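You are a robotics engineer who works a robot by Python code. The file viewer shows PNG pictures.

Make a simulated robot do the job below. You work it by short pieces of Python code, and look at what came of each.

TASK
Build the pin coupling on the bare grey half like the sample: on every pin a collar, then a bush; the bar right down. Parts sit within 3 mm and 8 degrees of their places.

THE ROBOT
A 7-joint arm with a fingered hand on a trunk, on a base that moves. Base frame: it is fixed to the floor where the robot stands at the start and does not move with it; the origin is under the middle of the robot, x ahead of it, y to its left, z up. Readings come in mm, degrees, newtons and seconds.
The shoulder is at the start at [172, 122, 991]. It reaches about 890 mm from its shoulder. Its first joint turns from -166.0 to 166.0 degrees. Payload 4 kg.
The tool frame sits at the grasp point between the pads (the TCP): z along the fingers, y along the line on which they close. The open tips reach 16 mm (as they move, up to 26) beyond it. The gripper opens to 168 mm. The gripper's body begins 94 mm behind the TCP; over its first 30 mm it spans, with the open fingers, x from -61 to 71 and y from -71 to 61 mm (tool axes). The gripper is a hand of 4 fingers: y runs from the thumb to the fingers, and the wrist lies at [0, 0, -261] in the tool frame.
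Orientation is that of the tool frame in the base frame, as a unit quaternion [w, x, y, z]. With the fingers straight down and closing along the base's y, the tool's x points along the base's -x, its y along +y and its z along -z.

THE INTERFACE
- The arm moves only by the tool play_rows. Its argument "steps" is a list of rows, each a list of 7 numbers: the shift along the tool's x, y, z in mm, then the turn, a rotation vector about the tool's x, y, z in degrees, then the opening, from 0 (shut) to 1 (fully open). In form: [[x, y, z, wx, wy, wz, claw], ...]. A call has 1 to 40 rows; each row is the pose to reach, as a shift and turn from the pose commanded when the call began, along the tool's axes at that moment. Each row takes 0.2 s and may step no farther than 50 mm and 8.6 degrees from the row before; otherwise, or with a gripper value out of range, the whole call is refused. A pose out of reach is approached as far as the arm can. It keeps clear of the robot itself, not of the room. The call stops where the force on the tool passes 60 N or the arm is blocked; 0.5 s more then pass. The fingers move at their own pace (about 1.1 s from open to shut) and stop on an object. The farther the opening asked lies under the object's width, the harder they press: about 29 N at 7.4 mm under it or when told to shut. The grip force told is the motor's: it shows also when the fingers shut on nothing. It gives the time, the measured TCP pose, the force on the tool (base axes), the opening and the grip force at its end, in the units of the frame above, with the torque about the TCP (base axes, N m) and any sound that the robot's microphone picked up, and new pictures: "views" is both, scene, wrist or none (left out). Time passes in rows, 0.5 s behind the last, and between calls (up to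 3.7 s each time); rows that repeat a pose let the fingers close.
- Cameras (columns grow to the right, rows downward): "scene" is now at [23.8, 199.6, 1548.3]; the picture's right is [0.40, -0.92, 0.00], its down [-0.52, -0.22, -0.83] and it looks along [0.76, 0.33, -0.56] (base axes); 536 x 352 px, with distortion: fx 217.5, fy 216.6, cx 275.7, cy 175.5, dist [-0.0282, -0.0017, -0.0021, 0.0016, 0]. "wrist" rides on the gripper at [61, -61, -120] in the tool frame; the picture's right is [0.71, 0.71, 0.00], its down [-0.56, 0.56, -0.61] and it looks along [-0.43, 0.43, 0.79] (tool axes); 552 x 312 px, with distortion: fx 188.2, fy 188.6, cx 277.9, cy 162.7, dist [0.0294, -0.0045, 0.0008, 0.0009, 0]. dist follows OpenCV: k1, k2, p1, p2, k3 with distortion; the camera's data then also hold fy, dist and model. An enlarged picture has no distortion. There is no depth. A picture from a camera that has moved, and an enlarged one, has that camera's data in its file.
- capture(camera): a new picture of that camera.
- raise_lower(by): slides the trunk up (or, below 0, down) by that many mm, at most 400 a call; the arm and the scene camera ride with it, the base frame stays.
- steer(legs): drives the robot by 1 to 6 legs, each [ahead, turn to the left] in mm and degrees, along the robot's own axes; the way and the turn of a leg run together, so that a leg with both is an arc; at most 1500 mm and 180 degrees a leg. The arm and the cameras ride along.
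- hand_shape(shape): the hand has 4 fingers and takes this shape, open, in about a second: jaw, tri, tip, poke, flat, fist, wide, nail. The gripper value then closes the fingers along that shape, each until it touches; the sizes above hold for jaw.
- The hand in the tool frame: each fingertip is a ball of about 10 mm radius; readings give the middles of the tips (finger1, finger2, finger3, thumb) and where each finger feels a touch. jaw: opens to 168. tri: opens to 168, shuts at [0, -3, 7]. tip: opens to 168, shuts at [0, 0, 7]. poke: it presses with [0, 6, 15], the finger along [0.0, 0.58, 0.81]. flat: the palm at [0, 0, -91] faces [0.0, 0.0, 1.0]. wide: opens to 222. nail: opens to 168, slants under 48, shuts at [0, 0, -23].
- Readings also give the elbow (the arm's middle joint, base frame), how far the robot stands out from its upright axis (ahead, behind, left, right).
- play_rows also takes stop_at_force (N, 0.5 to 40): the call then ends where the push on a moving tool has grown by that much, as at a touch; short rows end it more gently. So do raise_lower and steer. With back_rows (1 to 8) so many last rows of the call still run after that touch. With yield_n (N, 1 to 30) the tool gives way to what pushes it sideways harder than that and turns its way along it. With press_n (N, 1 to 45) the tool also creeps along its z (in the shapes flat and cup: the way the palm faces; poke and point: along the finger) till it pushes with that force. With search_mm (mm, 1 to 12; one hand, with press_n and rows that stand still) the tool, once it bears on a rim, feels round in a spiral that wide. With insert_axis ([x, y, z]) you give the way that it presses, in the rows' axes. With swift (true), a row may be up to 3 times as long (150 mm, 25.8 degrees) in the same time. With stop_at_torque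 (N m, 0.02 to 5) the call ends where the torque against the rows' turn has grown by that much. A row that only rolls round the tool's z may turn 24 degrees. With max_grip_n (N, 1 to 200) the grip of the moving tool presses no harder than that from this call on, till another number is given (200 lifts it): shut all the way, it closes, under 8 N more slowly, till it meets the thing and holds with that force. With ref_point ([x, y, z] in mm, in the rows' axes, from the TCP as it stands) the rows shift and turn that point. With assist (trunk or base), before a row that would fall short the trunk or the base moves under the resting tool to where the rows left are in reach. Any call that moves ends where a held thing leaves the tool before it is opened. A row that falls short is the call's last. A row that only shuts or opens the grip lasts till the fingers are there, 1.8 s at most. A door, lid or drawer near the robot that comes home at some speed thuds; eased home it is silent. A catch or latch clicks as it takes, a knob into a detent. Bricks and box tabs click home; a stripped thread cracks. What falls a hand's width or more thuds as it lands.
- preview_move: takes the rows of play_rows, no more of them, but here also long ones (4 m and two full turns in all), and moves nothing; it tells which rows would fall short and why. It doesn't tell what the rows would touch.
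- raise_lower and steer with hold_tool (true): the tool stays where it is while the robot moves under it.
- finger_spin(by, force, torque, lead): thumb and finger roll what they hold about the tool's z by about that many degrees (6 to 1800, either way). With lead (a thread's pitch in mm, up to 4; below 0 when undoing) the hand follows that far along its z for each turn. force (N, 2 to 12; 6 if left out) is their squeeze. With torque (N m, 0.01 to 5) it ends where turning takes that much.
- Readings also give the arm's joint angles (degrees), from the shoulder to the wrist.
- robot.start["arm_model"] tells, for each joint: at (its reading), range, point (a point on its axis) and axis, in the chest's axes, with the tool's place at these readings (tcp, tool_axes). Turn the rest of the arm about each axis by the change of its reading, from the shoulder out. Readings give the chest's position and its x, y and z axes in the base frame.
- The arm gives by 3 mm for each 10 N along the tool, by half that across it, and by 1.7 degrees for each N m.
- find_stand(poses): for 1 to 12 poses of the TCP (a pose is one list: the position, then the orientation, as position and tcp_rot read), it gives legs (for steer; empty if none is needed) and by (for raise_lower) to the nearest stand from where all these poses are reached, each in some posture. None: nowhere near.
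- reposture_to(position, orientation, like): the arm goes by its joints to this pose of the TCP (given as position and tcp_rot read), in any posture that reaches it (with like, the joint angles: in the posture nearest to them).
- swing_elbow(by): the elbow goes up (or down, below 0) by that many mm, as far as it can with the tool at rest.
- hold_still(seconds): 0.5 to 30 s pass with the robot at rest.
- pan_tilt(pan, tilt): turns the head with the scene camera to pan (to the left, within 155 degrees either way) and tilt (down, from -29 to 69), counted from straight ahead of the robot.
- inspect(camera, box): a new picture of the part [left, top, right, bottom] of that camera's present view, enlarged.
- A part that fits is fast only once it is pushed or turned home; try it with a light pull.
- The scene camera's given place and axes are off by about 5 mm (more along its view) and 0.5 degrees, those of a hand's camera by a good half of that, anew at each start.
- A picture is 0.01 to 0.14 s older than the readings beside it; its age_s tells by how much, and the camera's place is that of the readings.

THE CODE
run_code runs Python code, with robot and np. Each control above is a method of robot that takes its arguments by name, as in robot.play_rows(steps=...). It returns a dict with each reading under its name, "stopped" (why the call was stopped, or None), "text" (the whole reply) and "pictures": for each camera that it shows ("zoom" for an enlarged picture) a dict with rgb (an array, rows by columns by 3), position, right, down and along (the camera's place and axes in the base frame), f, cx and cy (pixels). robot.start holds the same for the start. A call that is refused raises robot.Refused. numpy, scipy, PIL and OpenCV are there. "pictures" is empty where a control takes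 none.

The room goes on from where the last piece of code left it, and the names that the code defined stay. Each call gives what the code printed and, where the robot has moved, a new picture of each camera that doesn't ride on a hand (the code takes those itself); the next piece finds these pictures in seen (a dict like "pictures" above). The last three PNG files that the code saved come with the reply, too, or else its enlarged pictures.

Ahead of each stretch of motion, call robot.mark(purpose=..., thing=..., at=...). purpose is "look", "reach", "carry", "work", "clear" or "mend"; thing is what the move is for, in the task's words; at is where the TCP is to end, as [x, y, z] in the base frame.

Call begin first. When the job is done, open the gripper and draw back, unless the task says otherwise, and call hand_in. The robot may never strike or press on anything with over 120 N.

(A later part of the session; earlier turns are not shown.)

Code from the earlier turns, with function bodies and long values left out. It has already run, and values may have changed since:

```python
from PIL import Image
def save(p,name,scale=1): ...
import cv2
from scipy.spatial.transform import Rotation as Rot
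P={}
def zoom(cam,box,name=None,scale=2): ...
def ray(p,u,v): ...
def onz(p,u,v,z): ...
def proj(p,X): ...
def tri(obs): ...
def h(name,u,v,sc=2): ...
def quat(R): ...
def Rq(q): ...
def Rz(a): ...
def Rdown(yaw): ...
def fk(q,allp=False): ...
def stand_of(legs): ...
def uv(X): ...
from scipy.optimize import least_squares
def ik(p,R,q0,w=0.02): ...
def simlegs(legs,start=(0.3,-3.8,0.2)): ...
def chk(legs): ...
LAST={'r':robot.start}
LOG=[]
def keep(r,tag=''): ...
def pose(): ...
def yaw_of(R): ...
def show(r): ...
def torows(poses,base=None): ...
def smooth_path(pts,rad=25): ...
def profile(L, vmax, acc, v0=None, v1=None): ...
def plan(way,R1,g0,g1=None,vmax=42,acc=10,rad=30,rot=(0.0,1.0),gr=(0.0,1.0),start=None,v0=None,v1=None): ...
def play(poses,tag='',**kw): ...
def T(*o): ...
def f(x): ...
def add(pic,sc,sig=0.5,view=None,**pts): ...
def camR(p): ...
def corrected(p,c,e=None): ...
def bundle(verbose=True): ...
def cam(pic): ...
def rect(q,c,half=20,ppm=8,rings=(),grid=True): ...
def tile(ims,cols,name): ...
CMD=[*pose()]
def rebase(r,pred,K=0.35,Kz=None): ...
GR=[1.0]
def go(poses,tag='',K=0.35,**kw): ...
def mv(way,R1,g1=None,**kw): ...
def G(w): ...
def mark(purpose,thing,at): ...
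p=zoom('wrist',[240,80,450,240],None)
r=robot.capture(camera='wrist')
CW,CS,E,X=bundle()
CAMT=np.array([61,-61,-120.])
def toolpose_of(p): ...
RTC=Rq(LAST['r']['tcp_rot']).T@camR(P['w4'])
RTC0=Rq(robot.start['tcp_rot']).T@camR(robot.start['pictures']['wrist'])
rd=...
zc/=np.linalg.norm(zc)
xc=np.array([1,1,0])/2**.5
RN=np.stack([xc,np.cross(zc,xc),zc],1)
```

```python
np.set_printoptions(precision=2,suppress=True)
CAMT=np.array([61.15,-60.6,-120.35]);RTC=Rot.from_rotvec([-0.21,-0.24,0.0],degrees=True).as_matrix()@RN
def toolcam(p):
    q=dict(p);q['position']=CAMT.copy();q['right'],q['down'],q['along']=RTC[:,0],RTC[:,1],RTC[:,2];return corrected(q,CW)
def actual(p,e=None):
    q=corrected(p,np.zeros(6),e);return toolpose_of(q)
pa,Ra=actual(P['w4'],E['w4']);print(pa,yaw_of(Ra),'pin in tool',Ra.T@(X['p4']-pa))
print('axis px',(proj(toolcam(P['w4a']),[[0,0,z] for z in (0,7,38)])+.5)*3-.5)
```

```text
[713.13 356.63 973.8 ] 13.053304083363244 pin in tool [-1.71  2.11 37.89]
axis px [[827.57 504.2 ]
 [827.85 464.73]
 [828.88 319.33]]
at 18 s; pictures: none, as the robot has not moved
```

```python
t=CMD[0]+CMD[1]@np.array([-1.3,1.6,0]);t[2]=CMD[0][2]-39.5
mark('reach','pin',t)
ps=mv([np.r_[t[:2],t[2]+18],t],Rdown(13),G(26),vmax=14,acc=6,rad=8)
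ps+=[(t,Rdown(13),0.0)]*2
r=go(ps,'grip p4',max_grip_n=15);print(r['text'])
p=zoom('wrist',[230,110,322,190],None);P['w5a']=p;save(p,'w5a.png',2)
p=zoom('scene',[235,170,295,215],None);save(p,'a.png',2)
```

```text
t 19.8 pos [714.2, 360.7, 933.0] yaw 13.0 tilt [-0.09, -0.24] F [0.1, -0.2, 1.0] M [-0.02, -0.02, -0.01] w 14.6 gf 2.6 stop None
   meas-cmd [-0.56  0.79 -0.55] [-0.24  0.09 -0.03] tips [[22.8, 0.4, 6.0], [0.4, 15.5, 6.3], [-22.2, 0.1, 6.9], [-0.1, -14.1, 6.9]]
time: 19.8
position: [714.2, 360.7, 933.0]
tcp_rot: [-0.001, -0.113, 0.994, -0.002]
force: [0.1, -0.2, 1.0]
mean force: [0.19, -0.16, 0.03]
moment: [-0.02, -0.02, -0.01]
grip_width: 14.6
gripper_force: 2.6
shape: jaw
fingertips: [[22.8, 0.4, 6.0], [0.4, 15.5, 6.3], [-22.2, 0.1, 6.9], [-0.1, -14.1, 6.9]]
touch: [-, [1.2, 5.4, 7.1], -, [1.6, -6.0, 6.8]]
joint angles: [18.7, -24.8, 14.0, 116.1, 0.3, 49.9, -83.9]
elbow: [487.3, 281.4, 1353.0]
joints allow a turn about the tool's z of: [270.0, -90.0]
trunk travel left (down, up): [-590.0, 0.0]
robot x, y, heading: [172.6, 253.8, 13.2]
stands out: [627.0, 263.0, 267.0, 267.0]
chest position: [169.3, 250.5, 1104.4]
chest axes: [[0.9736, 0.2284, 0.0], [-0.2284, 0.9736, 0.0], [0.0, 0.0, 1.0]]
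head pan, tilt: [-21.9, 47.1]
at 20 s; pictures: scene, w5a.png, a.png
```

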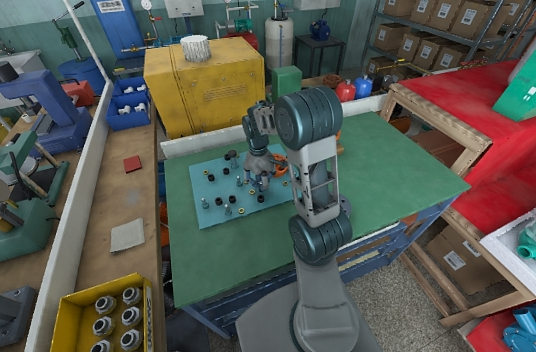

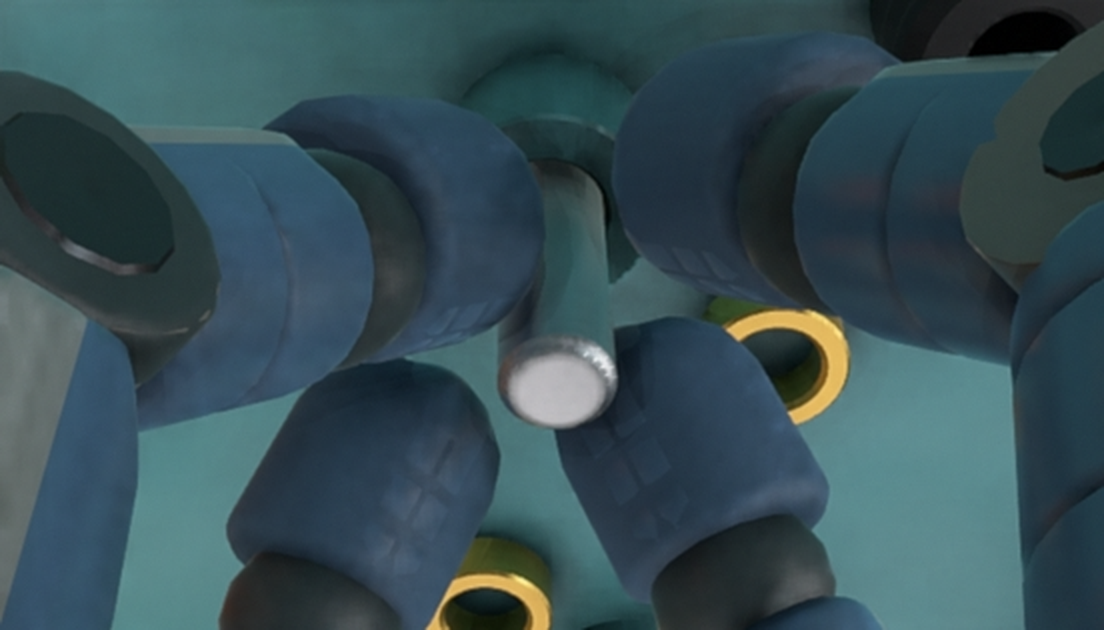

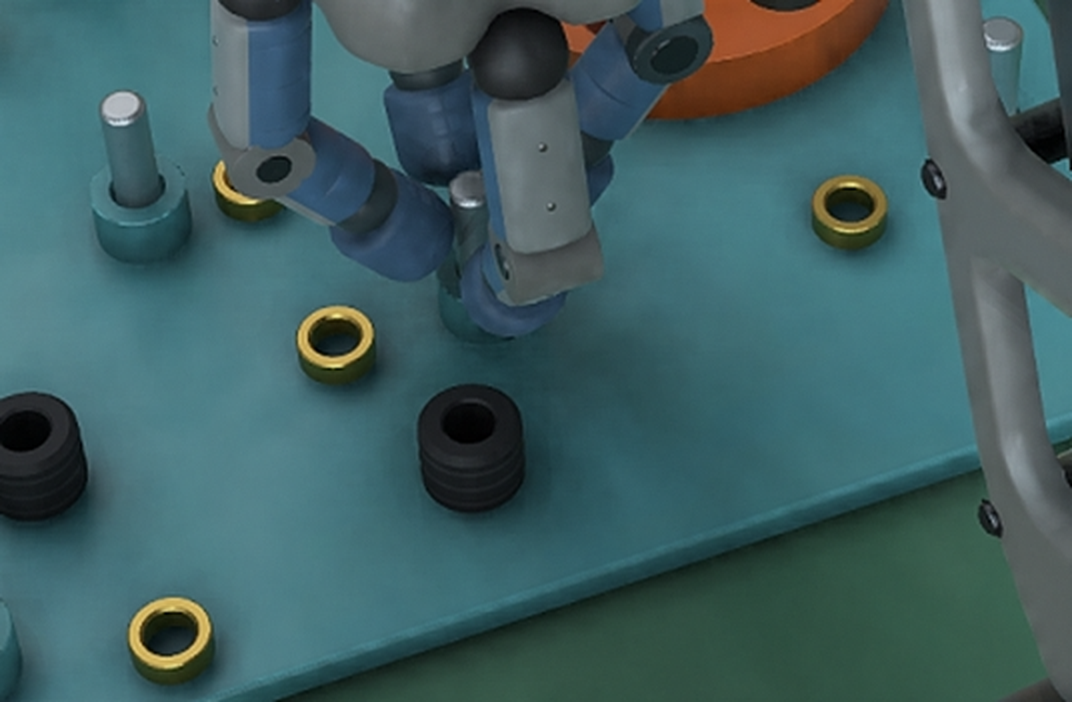

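```python
q=toolcam(P['w5a']);pa,Ra=actual(P['w5a']);print(pa,CMD[0])
for z in (-3.5,-2.5,-1.5): print(z,onz(q,558/2-.25,388/2-.25,z))
print('socket',onz(q,*[(v+.5)/2-.5 for v in (553,213)],30))
def overlay(q,circles,name=None,sc=3,segs=()):
    im=cv2.resize(np.asarray(q['rgb']).astype(np.uint8),None,fx=sc,fy=sc,interpolation=cv2.INTER_CUBIC)
    for c,r_,col in circles:
        a=np.radians(np.arange(0,360,10));pts=np.array(c)+np.stack([np.cos(a)*r_,np.sin(a)*r_,0*a],1)
        for u,v in (proj(q,pts)+.5)*sc-.5:
            if abs(u)<1e4 and abs(v)<1e4: cv2.circle(im,(int(round(u)),int(round(v))),1,col,-1)
    if name: Image.fromarray(im).save(name)
    return im
c=onz(q,558/2-.25,388/2-.25,-2.5)
RED=(255,0,0);GRN=(0,255,0);YEL=(255,255,0)
overlay(q,[(c,4.4,RED),(c+[0,0,1.1],5.5,GRN),(c+[0,0,32],5.5,GRN),(c+[0,0,32],12.5,YEL),(c+[0,0,47],12.5,YEL)],'a.png');
```

```text
[714.41 358.72 934.33] [714.57 360.19 933.36]
-3.5 [ 0.1   0.88 -3.5 ]
-2.5 [-0.43  1.4  -2.5 ]
-1.5 [-0.96  1.93 -1.5 ]
socket [-0.06  0.2  30.  ]
at 20 s; pictures: a.png
```

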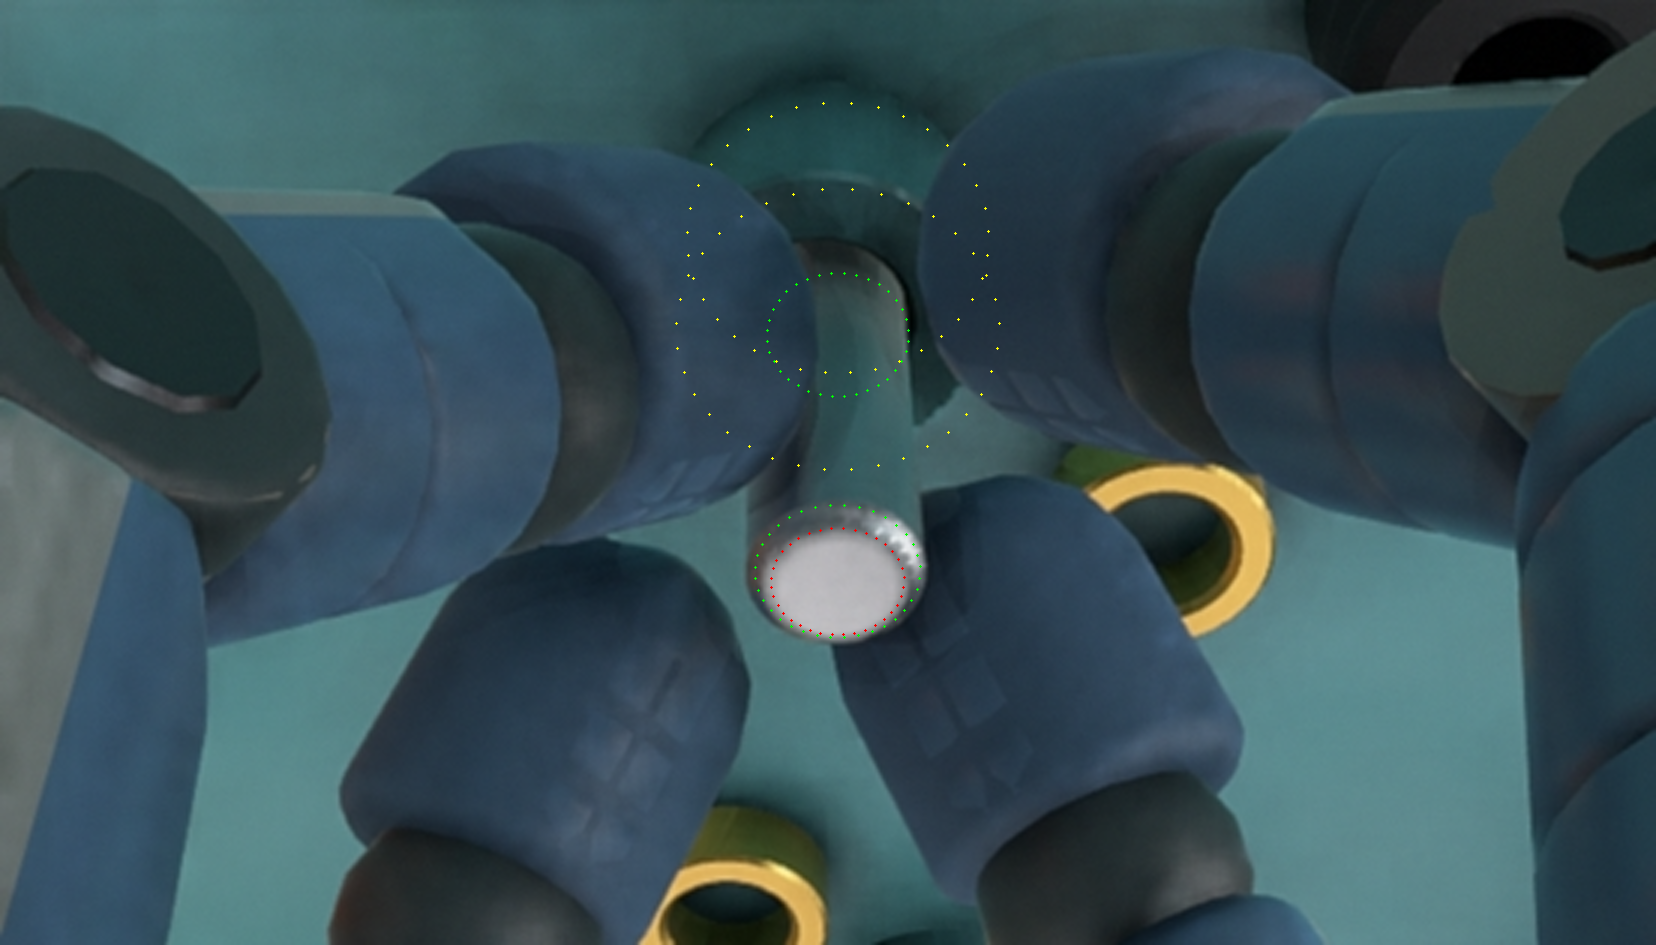

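```python
ZF=920.3
t=np.r_[X['h4'][:2],ZF+45.3+10]
mark('carry','pin',np.r_[t[:2],948])
c0=CMD[0].copy()
ps=mv([np.r_[c0[:2],1003],np.r_[t[:2],1003],t],Rdown(13),0.0,rad=[40,22],acc=9,v0=6)
print(len(ps),robot.preview_move(steps=torows(ps,base=CMD))['text'])
r=go(ps,'hover h4');print(r.get('touch'),r['joint angles'])
p=zoom('wrist',[200,70,352,180],None);P['w6a']=p;save(p,'w6a.png',2)
p=zoom('wrist',[230,110,322,162],None);P['w6b']=p;save(p,'w6b.png',2)
```

```text
14 every row is in reach
fingertips at the last pose, as now bent (base frame): [[526.0, 77.0, 969.0], [545.0, 97.0, 968.0], [570.0, 87.0, 968.0], [552.0, 69.0, 968.0]]
t 23.1 pos [549.0, 82.7, 971.4] yaw 13.1 tilt [0.33, 0.15] F [0.4, -1.0, 0.0] M [0.02, 0.04, 0.01] w 14.0 gf 14.6 stop None
   meas-cmd [ 1.1   0.15 -4.2 ] [ 0.15 -0.33  0.09] tips [[13.7, -0.1, 2.8], [0.9, 12.6, 7.1], [-11.8, -0.2, 3.1], [-0.2, -11.7, 5.5]]
[[7.2, -0.1, 3.2], [1.7, 5.9, 5.7], [-4.7, -0.5, 3.1], [0.7, -6.5, 5.3]] [56.6, -24.4, -17.8, 142.5, -0.3, 55.1, -121.8]
at 23 s; pictures: scene, w6a.png, w6b.png
```

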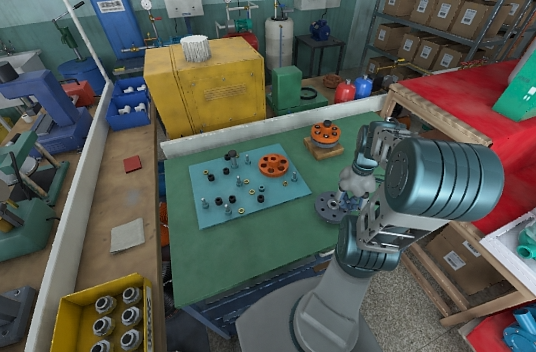

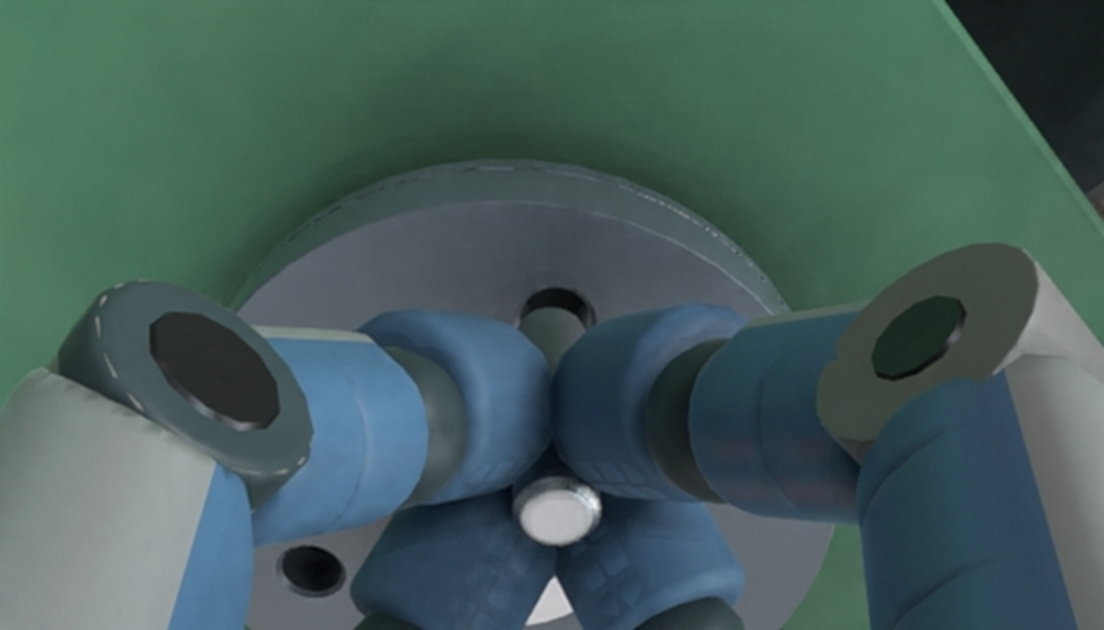

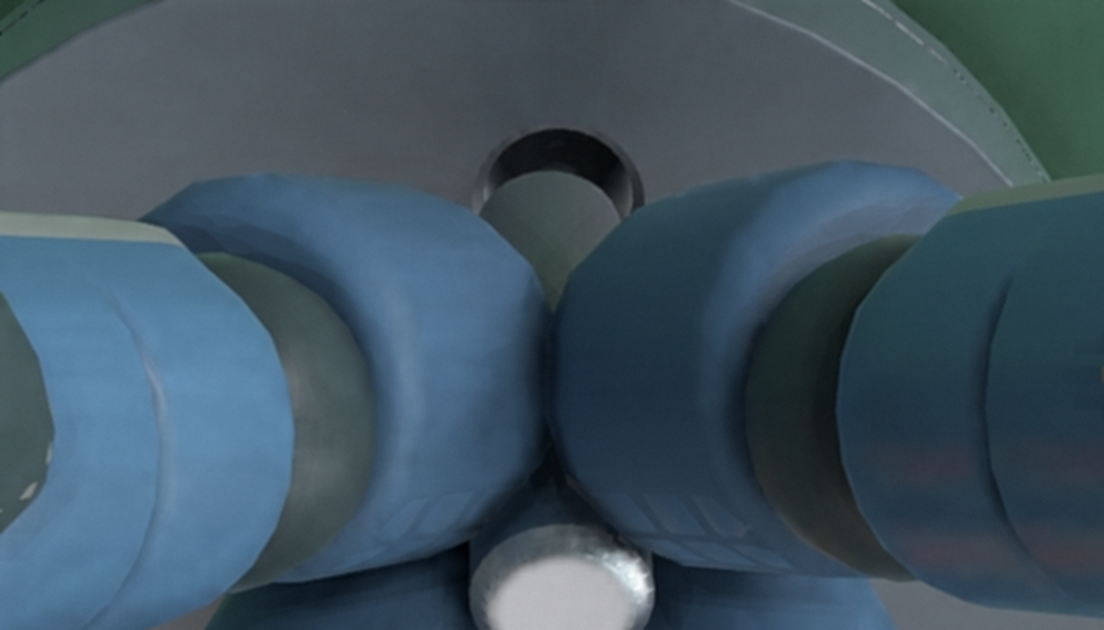

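```python
from scipy.ndimage import map_coordinates,gaussian_filter
def circ(c,r_,a): a=np.radians(a);return np.array(c,float)+np.stack([np.cos(a)*r_,np.sin(a)*r_,0*a],1)
def edges(q,c,r_,angs,rng=1.2,pol=0,ch=None,sig=0.7):
    im=np.asarray(q['rgb']).astype(float)
    ims=[gaussian_filter(im[...,k],sig) for k in range(3)] if ch is None else [gaussian_filter(ch(im),sig)]
    ds=np.linspace(-rng,rng,49);out=[]
    for a in angs:
        pts=np.array(c,float)+np.outer(r_+ds,[np.cos(np.radians(a)),np.sin(np.radians(a)),0]);m=proj(q,pts)
        if m.min()<1 or m[:,0].max()>im.shape[1]-2 or m[:,1].max()>im.shape[0]-2: continue
        v=np.array([map_coordinates(i,[m[:,1],m[:,0]],order=1) for i in ims]);g=np.gradient(v,ds,axis=1)
        g=np.linalg.norm(g,axis=0) if pol==0 else pol*g.mean(0)
        g=gaussian_filter(g,1.5);k=int(np.argmax(g))
        if 0<k<len(ds)-1 and g[k]>0: out.append((*pts[k],g[k],a))
    return np.array(out)
def fitc(q,c,r_,angs,rng=1.5,pol=0,freer=False,ch=None,it=3):
    c=np.array(c,float)
    for i in range(it):
        e=edges(q,c,r_,angs,rng if i==0 else min(rng,0.7),pol,ch)
        if len(e)<4: return c,r_,9.9,0
        wt=np.sqrt(np.minimum(1,e[:,3]/np.median(e[:,3])))
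        s=least_squares(lambda x:wt*(np.hypot(e[:,0]-x[0],e[:,1]-x[1])-(x[2] if freer else r_)),np.r_[c[:2],r_] if freer else c[:2],loss='cauchy',f_scale=0.15)
        c[:2]=s.x[:2];r_=s.x[2] if freer else r_
    return c,r_,float(np.median(abs(s.fun))),len(e)
pa,Ra=actual(P['w6a']);print('pic pose',pa,yaw_of(Ra),np.degrees(Ra[:2,2]),LAST['r']['trunk travel left (down, up)'],LAST['r']['chest position'])
qa=toolcam(P['w6a']);qb=toolcam(P['w6b']);zf=pa[2]-ZF
for n in('h4','h3','hc'): print(n,Ra.T@(X[n]-pa))
hh=fitc(qb,[0,0,zf],7.3,np.arange(-125,36,4),rng=2,pol=1);print('hole',hh)
h3=fitc(qa,np.r_[(Ra.T@(X['h3']-pa))[:2],zf],7.3,np.arange(0,360,6),rng=2,pol=1,freer=True);print('h3',h3)
rim=fitc(qa,np.r_[(Ra.T@(X['hc']-pa))[:2],zf],64.5,np.arange(-100,-5,2),rng=2,pol=-1);print('rim',rim)
pb=fitc(qb,[0,0,44.2],5.95,np.arange(-100,11,4),rng=2,pol=-1);print('pin bottom',pb)
pt=fitc(qa,[0,0,-3.5],4.6,np.arange(0,360,6),rng=1.5,pol=-1,freer=True);print('pin top',pt)
a=overlay(qb,[(hh[0],hh[1],RED),(pb[0],pb[1],GRN)],sc=2)[:350,300:820];b=overlay(qa,[(h3[0],h3[1],RED),(rim[0],rim[1],YEL),(pt[0],pt[1],RED)],sc=2)[150:,200:850]
tile([a,b],2,'a.png')
print(robot.preview_move(steps=[[0,0,28,0,0,0,0]])['text'])
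```

```text
pic pose [547.75  81.93 972.58] 13.05351330627673 [0.22 0.04] [-590.0, 0.0] [169.2, 250.4, 1104.4]
h4 [-0.08  0.58 52.19]
h3 [-39.64 -19.21  52.48]
hc [-36.96  24.57  44.09]
hole (array([-0.82,  1.56, 52.28]), 7.3, 0.11484202194859083, 40)
h3 (array([-38.4 , -19.62,  52.28]), np.float64(6.921435733764013), 0.19164115843885754, 29)
rim (array([-36.46,  24.83,  52.28]), 64.5, 0.07287095709755655, 46)
pin bottom (array([-0.22, -0.24, 44.2 ]), 5.95, 0.028460596295325137, 26)
pin top (array([ 0.17,  0.99, -3.5 ]), np.float64(5.651963379238301), 0.09093650535240627, 57)
every row is in reach
fingertips at the last pose, as now bent (base frame): [[535.0, 79.0, 945.0], [546.0, 94.0, 941.0], [560.0, 85.0, 944.0], [552.0, 71.0, 941.0]]
at 23 s; pictures: scene, a.png
```

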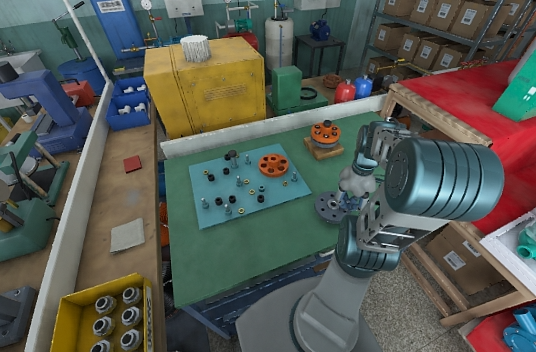

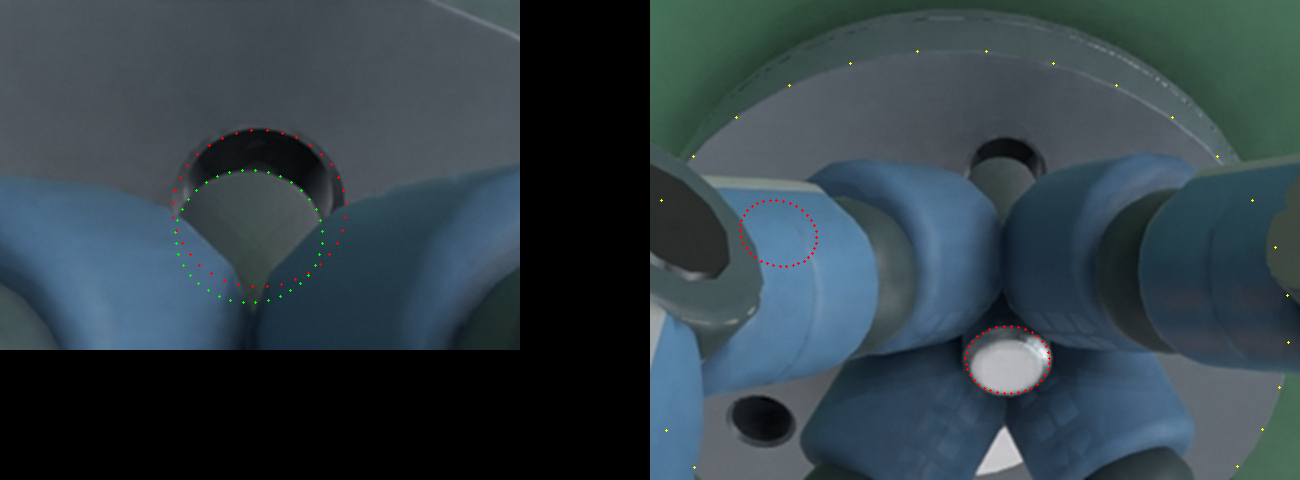

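```python
c=np.r_[(Ra.T@(X['h2']-pa))[:2],zf];uvp=proj(corrected(dict(P['w4'],position=CAMT,right=RTC[:,0],down=RTC[:,1],along=RTC[:,2]),CW),[c])[0];print(c,uvp)
p=zoom('wrist',[uvp[0]-46,uvp[1]-26,uvp[0]+46,uvp[1]+26],None);P['w6c']=p;qc=toolcam(p)
b=fitc(qc,c+[0,0,1],6.5,np.arange(0,360,6),rng=1.5,pol=1,freer=True);print('bore',b)
o=fitc(qc,np.r_[b[0][:2],zf],7.5,np.arange(0,360,6),rng=0.5,pol=0,freer=True);print('chamfer',o)
hh=fitc(qb,[0,0,zf+1],b[1],np.arange(-110,21,4),rng=2,pol=1);print('hole',hh)
for nm in('w1g','w0a','s1g'):
    print(nm,fitc(cam(nm),np.r_[X['hc'][:2],ZF],64.5,np.arange(0,360,3),rng=1.5,freer=True))
tile([rect(qc,np.r_[b[0][:2],zf],12,20,(6.5,7.5)),rect(qb,np.r_[hh[0][:2],zf],12,20,(6.5,7.5))],2,'a.png')
```

```text
[-76.4    4.98  52.28] [233.95 169.75]
bore (array([-76.54,   5.17,  53.28]), np.float64(6.186507297546626), 0.027339960962967657, 60)
chamfer (array([-76.66,   5.23,  52.28]), np.float64(7.112220568613466), 0.06910649723511764, 57)
hole (array([-0.37,  0.93, 53.28]), np.float64(6.186507297546626), 0.02525778155453751, 33)
w1g (array([578.35, 114.38, 920.3 ]), np.float64(64.84400279209815), 0.06246243494227444, 108)
w0a (array([578.81, 114.46, 920.3 ]), np.float64(65.05633471032267), 0.13525205884084812, 109)
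s1g (array([578.18, 114.43, 920.3 ]), np.float64(64.63489973857159), 0.09582260742729432, 117)
at 23 s; pictures: a.png
```

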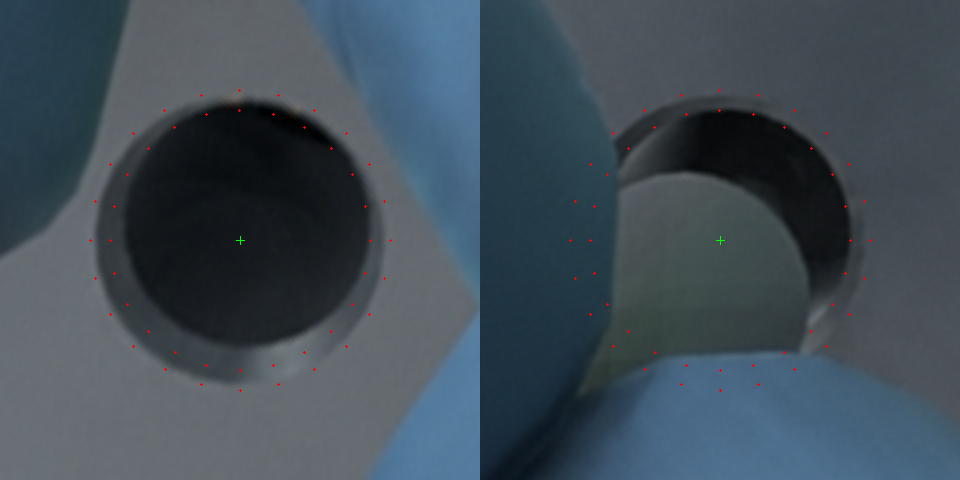

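```python
def down(shift,zs,g=None,lead=2):
    p0,R=CMD;g=GR[0] if g is None else g
    sh=R@np.r_[shift,0];sh[2]=0
    return [(p0+sh*min(1,(i+1)/lead)-np.array([0,0,z]),R,g) for i,z in enumerate(zs)]
CMD[0][2]=972.2
mark('carry','pin',CMD[0]-[0,0,24])
ps=down([-0.2,0.95],[1.5,4,6.5,9,12,15.5,18.5,21,22.5,24,25.3,26.6,28])
r=go(ps,'insert h4',stop_at_force=4);print(r.get('touch'));print(r['text'][:300])
p=zoom('wrist',[215,100,337,190],None);P['w7a']=p;save(p,'w7a.png',1.5);print(actual(p)[0])
```

```text
t 26.5 pos [549.4, 83.7, 949.4] yaw 13.0 tilt [0.21, 0.14] F [0.1, 0.0, 1.1] M [0.04, 0.01, 0.0] w 14.0 gf 14.8 stop stopped in row 13: the force on the tool changed by as much as was asked; the commanded pose now lies on the row's line, as far along as the tool got
   meas-cmd [1.14 0.13 5.2 ] [ 0.09 -0.1  -0.06] tips [[13.7, -1.1, 2.4], [0.9, 12.6, 7.1], [-11.8, -0.2, 3.1], [-0.2, -11.7, 5.5]]
[[6.7, 0.1, 3.4], [1.1, 5.9, 5.7], [-5.0, -0.1, 3.1], [1.3, -6.3, 6.3]]
time: 26.5
position: [549.4, 83.7, 949.4]
tcp_rot: [0.002, -0.113, 0.994, 0.001]
force: [0.1, 0.0, 1.1]
moment: [0.04, 0.01, 0.0]
grip_width: 14.0
gripper_force: 14.8
shape: jaw
fingertips: [[13.7, -1.1, 2.4], [0.9, 12.6, 7.1], [-11.8, -0.2, 3.1], [-0.2, -11.7, 5.5]]
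touch: [[6.7, 0.1, 3.4], [1.1, 5
[549.56  82.36 948.96]
at 26 s; pictures: scene, w7a.png
```

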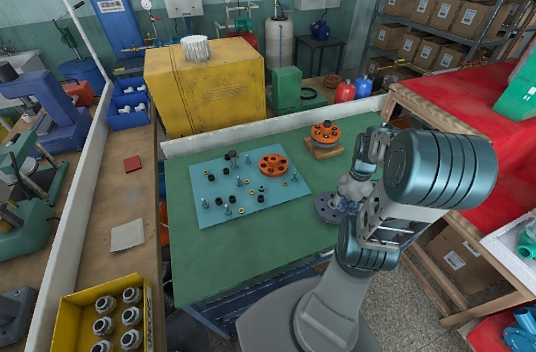

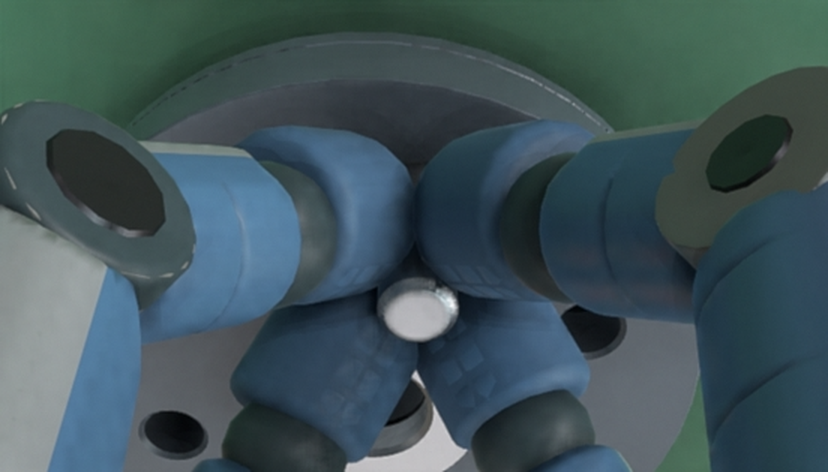

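```python
def zw(name,box):
    p=zoom('wrist',box,None);P[name]=p;return p
def fuse(p):
    # blend the picture's own pose into the estimate of the commanded pose
    pa,Ra=actual(p);r=LAST['r'];m=(pa+np.array(r['position']))/2
    CMD[0]=CMD[0]+np.array([.5,.5,.7])*(m-CMD[0]);CMD[1]=Rot.from_rotvec(0.3*Rot.from_matrix(Ra@CMD[1].T).as_rotvec()).as_matrix()@CMD[1]
def fit_pintop(q,c):
    c=np.array(c,float)
    a=fitc(q,c,4.65,np.arange(0,360,6),rng=2.0,pol=-1)
    b=fitc(q,a[0]+[0,0,1.2],5.9,np.arange(30,241,6),rng=1.0,pol=0)
    return a,b
print(fit_pintop(toolcam(P['w4a']),[-1,1,37.89]))
def release_and_go(wrel,zup,target,R1,w1,zt=None,tag=''):
    c0=CMD[0].copy();zt=zup if zt is None else zt
    mark('clear',THING[0],np.r_[c0[:2],zup])
    ps=[(c0,CMD[1],G(wrel))]
    return ps
def leave(wrel,zup,target,R1,w1,thing_next,rad=(25,25),zt=None,tag='',**kw):
    c0=CMD[0].copy();zt=zup if zt is None else zt
    mark('reach',thing_next,target)
    ps=[(c0,CMD[1],G(wrel))]
    ps+=plan([np.r_[c0[:2],zup],np.r_[target[:2],zt],target],R1,G(wrel),G(w1),start=CMD,rad=list(rad),acc=9,v0=7,rot=(0.15,0.85),gr=(0.2,0.8))
    return go(ps,tag,**kw)
c0=CMD[0].copy()
mark('clear','pin',c0)
r=go([(c0,CMD[1],G(28))],'open')
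t=np.r_[X['p6'][:2],968]
mark('reach','pin',np.r_[t[:2],933.5])
ps=mv([np.r_[c0[:2],995],np.r_[t[:2],995],t],Rdown(13),G(34),rad=[22,25],acc=9,v0=7,gr=(.2,.8))
r=go(ps,'hover p6')
p=zw('w8a',[230,105,322,175]);fuse(p);q=toolcam(p)
c=CMD[1].T@(X['p6']-CMD[0]);a,b=fit_pintop(q,c);print(c,a,b)
im=overlay(q,[(a[0],a[1],RED),(b[0],b[1],GRN)],sc=2)[100:500,300:800]
s=zoom('scene',[305,185,365,228]);tile([im,np.asarray(s['rgb'])],2,'a.png')
```

```text
((array([-0.55,  2.3 , 37.89]), 4.65, 0.11976776042475352, 36), (array([-1.78,  1.94, 39.09]), 5.9, 0.15319297475364355, 33))
t 27.6 pos [548.4, 83.9, 948.8] yaw 13.1 tilt [0.23, 0.03] F [-0.1, -0.1, -0.8] M [-0.01, -0.01, -0.03] w 30.3 gf 0.0 stop None
   meas-cmd [-0.26  0.28 -0.6 ] [-0.06 -0.08  0.08] tips [[24.2, 0.0, 6.1], [0.6, 23.5, 5.9], [-23.7, 0.4, 6.2], [0.1, -23.5, 5.9]]
t 30.2 pos [746.2, 221.3, 969.3] yaw 13.0 tilt [-0.11, -0.01] F [-0.4, -0.8, 0.2] M [0.0, -0.02, 0.01] w 35.5 gf 0.1 stop None
   meas-cmd [-0.25  1.28  1.3 ] [-0.01  0.11 -0.03] tips [[26.4, -0.2, 6.6], [-0.3, 26.4, 6.6], [-26.0, 0.5, 5.6], [-0.5, -26.0, 5.8]]
[ 0.02 -0.79 33.33] (array([-0.84, -0.77, 33.33]), 4.65, 0.10575158962231915, 49) (array([-0.7 , -1.54, 34.53]), 5.9, 0.09076310537319898, 31)
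at 30 s; pictures: scene, a.png
```

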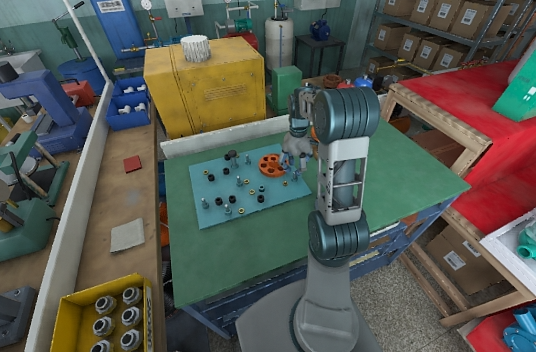

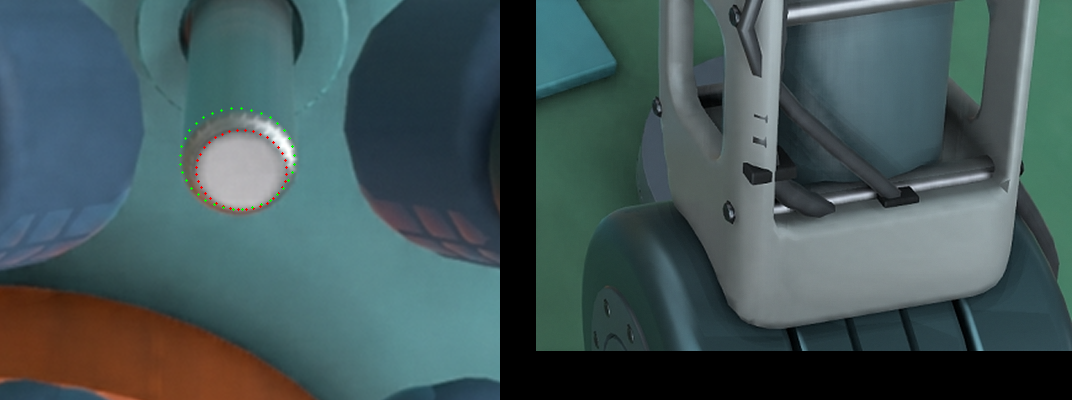

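```python
def grip_at(shift,z,w_pre,thing,force=15,nshut=2,**kw):
    R=CMD[1];sh=R@np.r_[shift,0];t=CMD[0]+[sh[0],sh[1],0];t[2]=z
    mark('reach',thing,t);dz=CMD[0][2]-z
    ps=mv([np.r_[t[:2],z+dz*0.55],t],R,G(w_pre),vmax=14,acc=6,rad=8)
    ps+=[(t,R,0.0)]*nshut
    return go(ps,'grip '+thing,max_grip_n=force,**kw)
def carry(target,zup,R1,thing,zend,rad=(40,22),zt=None,via=(),**kw):
    c0=CMD[0].copy();zt=zup if zt is None else zt
    mark('carry',thing,np.r_[target[:2],zend])
    way=[np.r_[c0[:2],zup],*via,np.r_[target[:2],zt],target]
    ps=mv(way,R1,0.0,rad=[rad[0]]+[60]*len(via)+[rad[1]],acc=9,v0=5,rot=(0.15,0.85))
    return go(ps,'carry '+thing,**kw)
def look_pin(hole,name):
    p=zw(name,[230,108,322,172]);fuse(p);q=toolcam(p);zf=CMD[0][2]-ZF
    c=CMD[1].T@(X[hole]-CMD[0])
    pb=fitc(q,[0,0,PINB-1.1],5.95,np.arange(-100,11,4),rng=2.2,pol=-1)
    hh=fitc(q,[c[0],c[1],zf+1],6.2,np.arange(-105,16,4),rng=2.0,pol=1)
    pt,pt2=fit_pintop(q,[0,0.5,PINB-48.3])
    print('pred',c,'hole',hh,'bottom',pb,'top',pt)
    im=overlay(q,[(hh[0],hh[1],RED),(pb[0],pb[1],GRN),(pt[0],pt[1],RED)],sc=1.5)[60:,250:580]
    return hh,pb,pt,im
PINB=45.3
r=grip_at(np.array([-0.8,-0.95])-[0,0.4],933.4,24,'pin');print(r.get('touch'))
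r=carry(np.r_[X['h3'][:2],ZF+PINB+11],1008,Rdown(13),'pin',949);print(r.get('touch'),r['joint angles'])
hh,pb,pt,im=look_pin('h3','w9a')
tile([im,np.asarray(zw('w9b',[170,60,382,200])['rgb'])],2,'a.png')
```

```text
t 32.7 pos [747.1, 218.7, 931.7] yaw 13.0 tilt [0.0, 0.0] F [-0.9, -0.9, -0.2] M [0.01, -0.04, 0.03] w 10.2 gf 15.4 stop None
   meas-cmd [-0.31 -0.97 -1.7 ] [ 0.02 -0.07 -0.02] tips [[11.3, -0.4, 6.0], [-0.9, 13.7, 6.6], [-13.2, -0.1, 6.0], [0.0, -11.8, 5.4]]
[[5.3, 0.2, 6.4], [-1.1, 5.3, 6.1], [-7.1, -0.3, 6.4], [-0.6, -6.0, 6.0]]
t 35.6 pos [591.2, 72.0, 976.7] yaw 13.0 tilt [0.0, 0.0] F [0.6, 0.5, -0.2] M [0.03, 0.0, -0.01] w 9.8 gf 14.9 stop None
   meas-cmd [ 0.29 -0.2   0.1 ] [-0.    0.   -0.03] tips [[11.3, -0.4, 6.0], [-0.9, 13.7, 6.6], [-13.2, -0.1, 6.0], [0.5, -12.4, 6.1]]
[[5.0, 0.4, 5.9], [-0.7, 6.5, 6.0], [-6.9, 0.2, 5.9], [-1.4, -6.3, 5.7]] [54.1, -21.5, -8.5, 133.2, -0.1, 55.3, -122.4]
pred [ 0.19  0.08 56.05] hole (array([ 0.33,  1.49, 57.01]), 6.2, 0.02679249079784718, 31) bottom (array([-0.24,  2.53, 44.2 ]), 5.95, 0.2518259640448699, 21) top (array([-0.42,  1.4 , -3.  ]), 4.65, 0.21169975559386867, 42)
at 36 s; pictures: scene, a.png
```

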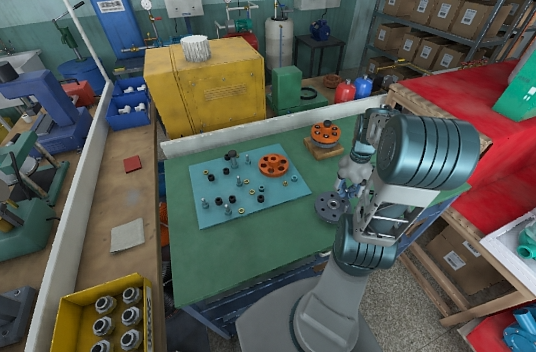

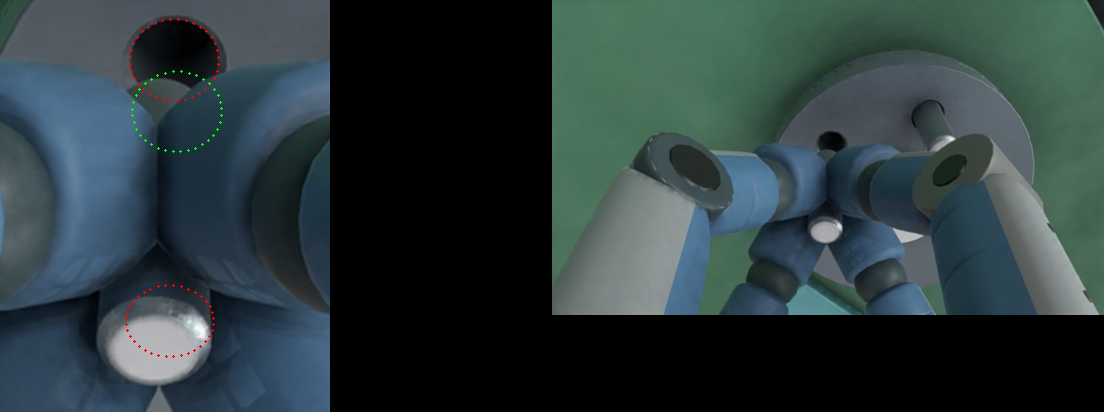

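```python
def best_fit(q,cands,r_,angs,pol,rng=0.8):
    best=None
    for c in cands:
        f_=fitc(q,c,r_,angs,rng=rng,pol=pol)
        if f_[3]<4: continue
        e=edges(q,f_[0],r_,angs,0.3,pol);sc=np.sqrt(e[:,3]).sum() if len(e) else 0
        if best is None or sc>best[0]: best=(sc,f_)
    return best[1]
def grid(c,n=2,s=1.2): return [np.array(c,float)+[i*s,j*s,0] for i in range(-n,n+1) for j in range(-n,n+1)]
q=toolcam(P['w9a'])
for zb in (43.7,42.5):
    pb=best_fit(q,grid([-1,1,zb-1.1],1),5.95,np.arange(-80,-9,3),-1);pt=best_fit(q,grid([-1,1,zb-48.3],1),4.65,np.arange(0,360,8),-1);print(zb,pb,pt)
im=overlay(q,[(hh[0],hh[1],RED),(pb[0],pb[1],GRN),(pt[0],pt[1],RED)],sc=2)[80:,350:750]
q0=toolcam(P['w6a']);print(best_fit(q0,grid([0,1,-3],1),4.65,np.arange(0,360,8),-1))
q0=toolcam(P['w6b'])
tile([im,overlay(q0,[],sc=2)[80:,350:750]],2,'a.png')
```

```text
43.7 (array([-1.95,  1.  , 42.6 ]), 5.95, 0.02733683691873094, 21) (array([-3.46,  2.14, -4.6 ]), 4.65, 0.042280769019702645, 37)
42.5 (array([-1.51,  0.57, 41.4 ]), 5.95, 0.02819368163201809, 21) (array([-2.78,  1.49, -5.8 ]), 4.65, 0.08096594914544403, 41)
(array([-1.01,  2.02, -3.  ]), 4.65, 0.11239167748990911, 43)
at 36 s; pictures: a.png
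```

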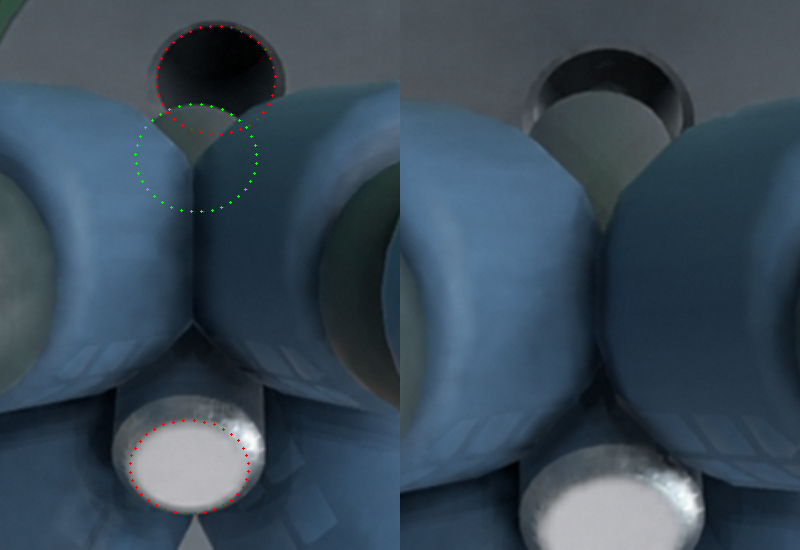

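```python
def insert_pin(shift,pinb):
    h0=CMD[0][2]-pinb-ZF; tot=h0+16.6
    zs=[]
    z=0
    for target,step in ((h0-2.5,3.5),(h0+2.5,2.5),(tot-3,3.6),(tot+4.5,1.5)):
        n=max(1,int(np.ceil((target-z)/step)));zs+=list(np.linspace(z,target,n+1)[1:]);z=target
    mark('carry','pin',CMD[0]-[0,0,tot])
    z0=CMD[0][2]
    r=go(down(shift,zs),'insert pin',stop_at_force=4)
    print('   pin bottom at',round(r['position'][2]-pinb,1),'(seated ~903.9)')
    return r
r=insert_pin([1.9,0.8],43.3)
print(r.get('touch'))
```

```text
t 38.5 pos [589.4, 72.0, 948.0] yaw 13.1 tilt [0.0, 0.0] F [-0.1, 0.6, 0.5] M [0.01, -0.02, 0.0] w 9.9 gf 14.8 stop stopped in row 12: the force on the tool changed by as much as was asked; the commanded pose now lies on the row's line, as far along as the tool got
   meas-cmd [ 0.32 -0.47  5.5 ] [-0.04 -0.    0.09] tips [[11.3, -0.4, 6.0], [-0.9, 13.7, 6.6], [-13.2, -0.1, 6.0], [0.5, -12.4, 6.1]]
   pin bottom at 904.7 (seated ~903.9)
[[4.6, 0.6, 6.4], [-0.8, 6.7, 5.7], [-7.2, -0.3, 5.4], [-1.5, -6.1, 6.7]]
at 39 s; pictures: scene
```

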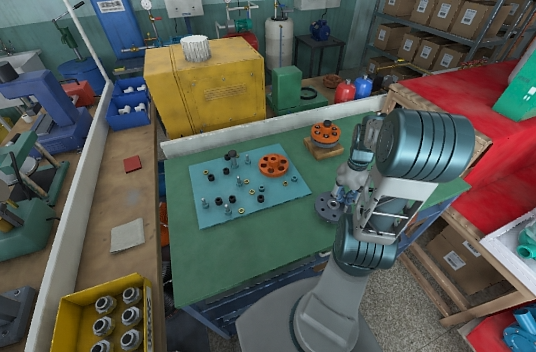

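```python
def let_go(w,thing):
    mark('clear',thing,CMD[0]);return go([(CMD[0].copy(),CMD[1],G(w))],'open')
def reach(target,zup,R1,w,thing,zend,rad=(22,25),via=(),zt=None,**kw):
    c0=CMD[0].copy();zt=zup if zt is None else zt
    mark('reach',thing,np.r_[target[:2],zend])
    ps=mv([np.r_[c0[:2],zup],*via,np.r_[target[:2],zt],target],R1,G(w),rad=[rad[0]]+[60]*len(via)+[rad[1]],acc=9,v0=7,gr=(.2,.8),rot=(.15,.85))
    return go(ps,'reach '+thing,**kw)
NP=[10]
def nm(): NP[0]+=1;return 'w%d'%NP[0]
def zact():
    p=robot.capture(camera='wrist')['pictures']['wrist'];fuse(p);return CMD[0][2]
def fetch_pin(pin,hole,yaw=13,zt=995,via=()):
    global PINB,hh,pb
    reach(np.r_[X[pin][:2],968],995,Rdown(yaw),34,'pin',934.5,zt=zt)
    p=zw(nm(),[230,105,322,175]);fuse(p);q=toolcam(p)
    c=CMD[1].T@(X[pin]+[0,0,0.7]-CMD[0]);a=best_fit(q,grid(c,1),4.65,np.arange(0,360,8),-1);print('pin pred',c,a)
    im0=overlay(q,[(a[0],a[1],RED)],sc=1.5)[60:,250:580]
    assert np.linalg.norm(a[0]-c)<3 and a[2]<0.2
    r=grip_at(a[0][:2]-[-0.3,0.5],934.8,24,'pin');PINB=zact()-888.0;print('PINB',PINB,r.get('touch'))
    assert r['grip_width']>6
    r=carry(np.r_[X[hole][:2],ZF+PINB+11],1010,Rdown(13),'pin',950,via=via);print(r.get('touch'))
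    p=zw(nm(),[230,108,322,172]);fuse(p);q=toolcam(p);zf=CMD[0][2]-ZF;c=CMD[1].T@(X[hole]-CMD[0])
    pb=best_fit(q,grid([-.5,.5,PINB-1.1],1),5.95,np.arange(-80,-9,3),-1)
    hh=best_fit(q,grid([c[0],c[1],zf+1],1),6.2,np.arange(-115,26,4),1)
    pt=best_fit(q,grid([-1,1,PINB-49],1),4.65,np.arange(0,360,8),-1)
    print('pred',c,'\nhole',hh,'\nbottom',pb,'\ntop',pt,'\nshift',hh[0][:2]-pb[0][:2])
    im=overlay(q,[(hh[0],hh[1],RED),(pb[0],pb[1],GRN),(pt[0],pt[1],RED)],sc=1.5)[60:,250:580]
    tile([im0,im,np.asarray(zw(nm(),[170,60,382,200])['rgb'])[:,110:440]],3,'a.png')
let_go(28,'pin')
fetch_pin('p2','h5')
```

```text
t 39.5 pos [589.3, 72.0, 947.9] yaw 13.1 tilt [0.0, 0.0] F [-0.5, 0.2, 0.0] M [0.02, 0.0, 0.01] w 30.8 gf 0.1 stop None
   meas-cmd [ 0.11 -0.31 -0.1 ] [-0.03 -0.    0.06] tips [[24.1, 0.2, 6.0], [0.1, 23.7, 5.4], [-24.2, 0.0, 5.7], [0.0, -23.9, 6.6]]
t 43.1 pos [623.5, 492.7, 965.7] yaw 13.1 tilt [0.0, 0.0] F [0.3, 0.2, 0.0] M [0.02, 0.04, 0.0] w 34.9 gf 0.1 stop None
   meas-cmd [ 1.    1.52 -2.3 ] [-0.   -0.    0.09] tips [[25.2, 0.1, 7.0], [-0.1, 25.8, 5.8], [-26.1, 0.0, 5.9], [0.0, -25.8, 6.2]]
pin pred [ 0.46 -0.6  30.  ] (array([-0.1 ,  0.22, 30.  ]), 4.65, 0.11536384631574048, 27)
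t 45.7 pos [624.6, 490.6, 935.4] yaw 13.1 tilt [0.0, 0.0] F [-0.3, 0.3, 0.4] M [0.0, 0.07, -0.01] w 17.6 gf 14.8 stop None
   meas-cmd [ 1.91 -0.96  0.6 ] [ 0.01 -0.01  0.04] tips [[11.9, 0.3, 3.8], [0.5, 11.9, 4.7], [-13.4, 0.3, 4.2], [0.0, -13.6, 3.6]]
PINB 46.89036442694078 [[5.9, -0.3, 4.1], [-1.3, 6.2, 3.9], [-6.1, -0.4, 3.4], [0.1, -6.2, 4.3]]
t 49.2 pos [532.7, 124.5, 979.5] yaw 13.2 tilt [0.0, 0.0] F [0.0, 0.6, 0.4] M [-0.02, 0.03, 0.03] w 18.8 gf 15.3 stop None
   meas-cmd [-2.92 -0.26  1.31] [-0.   -0.    0.21] tips [[11.9, 0.3, 3.8], [0.5, 11.9, 4.7], [-13.4, 0.3, 4.2], [0.5, -13.0, 3.7]]
[[5.3, -1.1, 3.7], [-0.4, 4.9, 4.5], [-7.2, 0.6, 3.4], [-0.6, -7.1, 2.7]]
pred [-1.64 -0.29 58.47] 
hole (array([-2.47,  0.28, 59.51]), 6.2, 0.0220470882073995, 36) 
bottom (array([-1.5 ,  1.65, 45.79]), 5.95, 0.02885918569893309, 24) 
top (array([-2.66,  0.4 , -2.11]), 4.65, 0.02986563176951007, 40) 
shift [-0.97 -1.37]
at 49 s; pictures: scene, a.png
```

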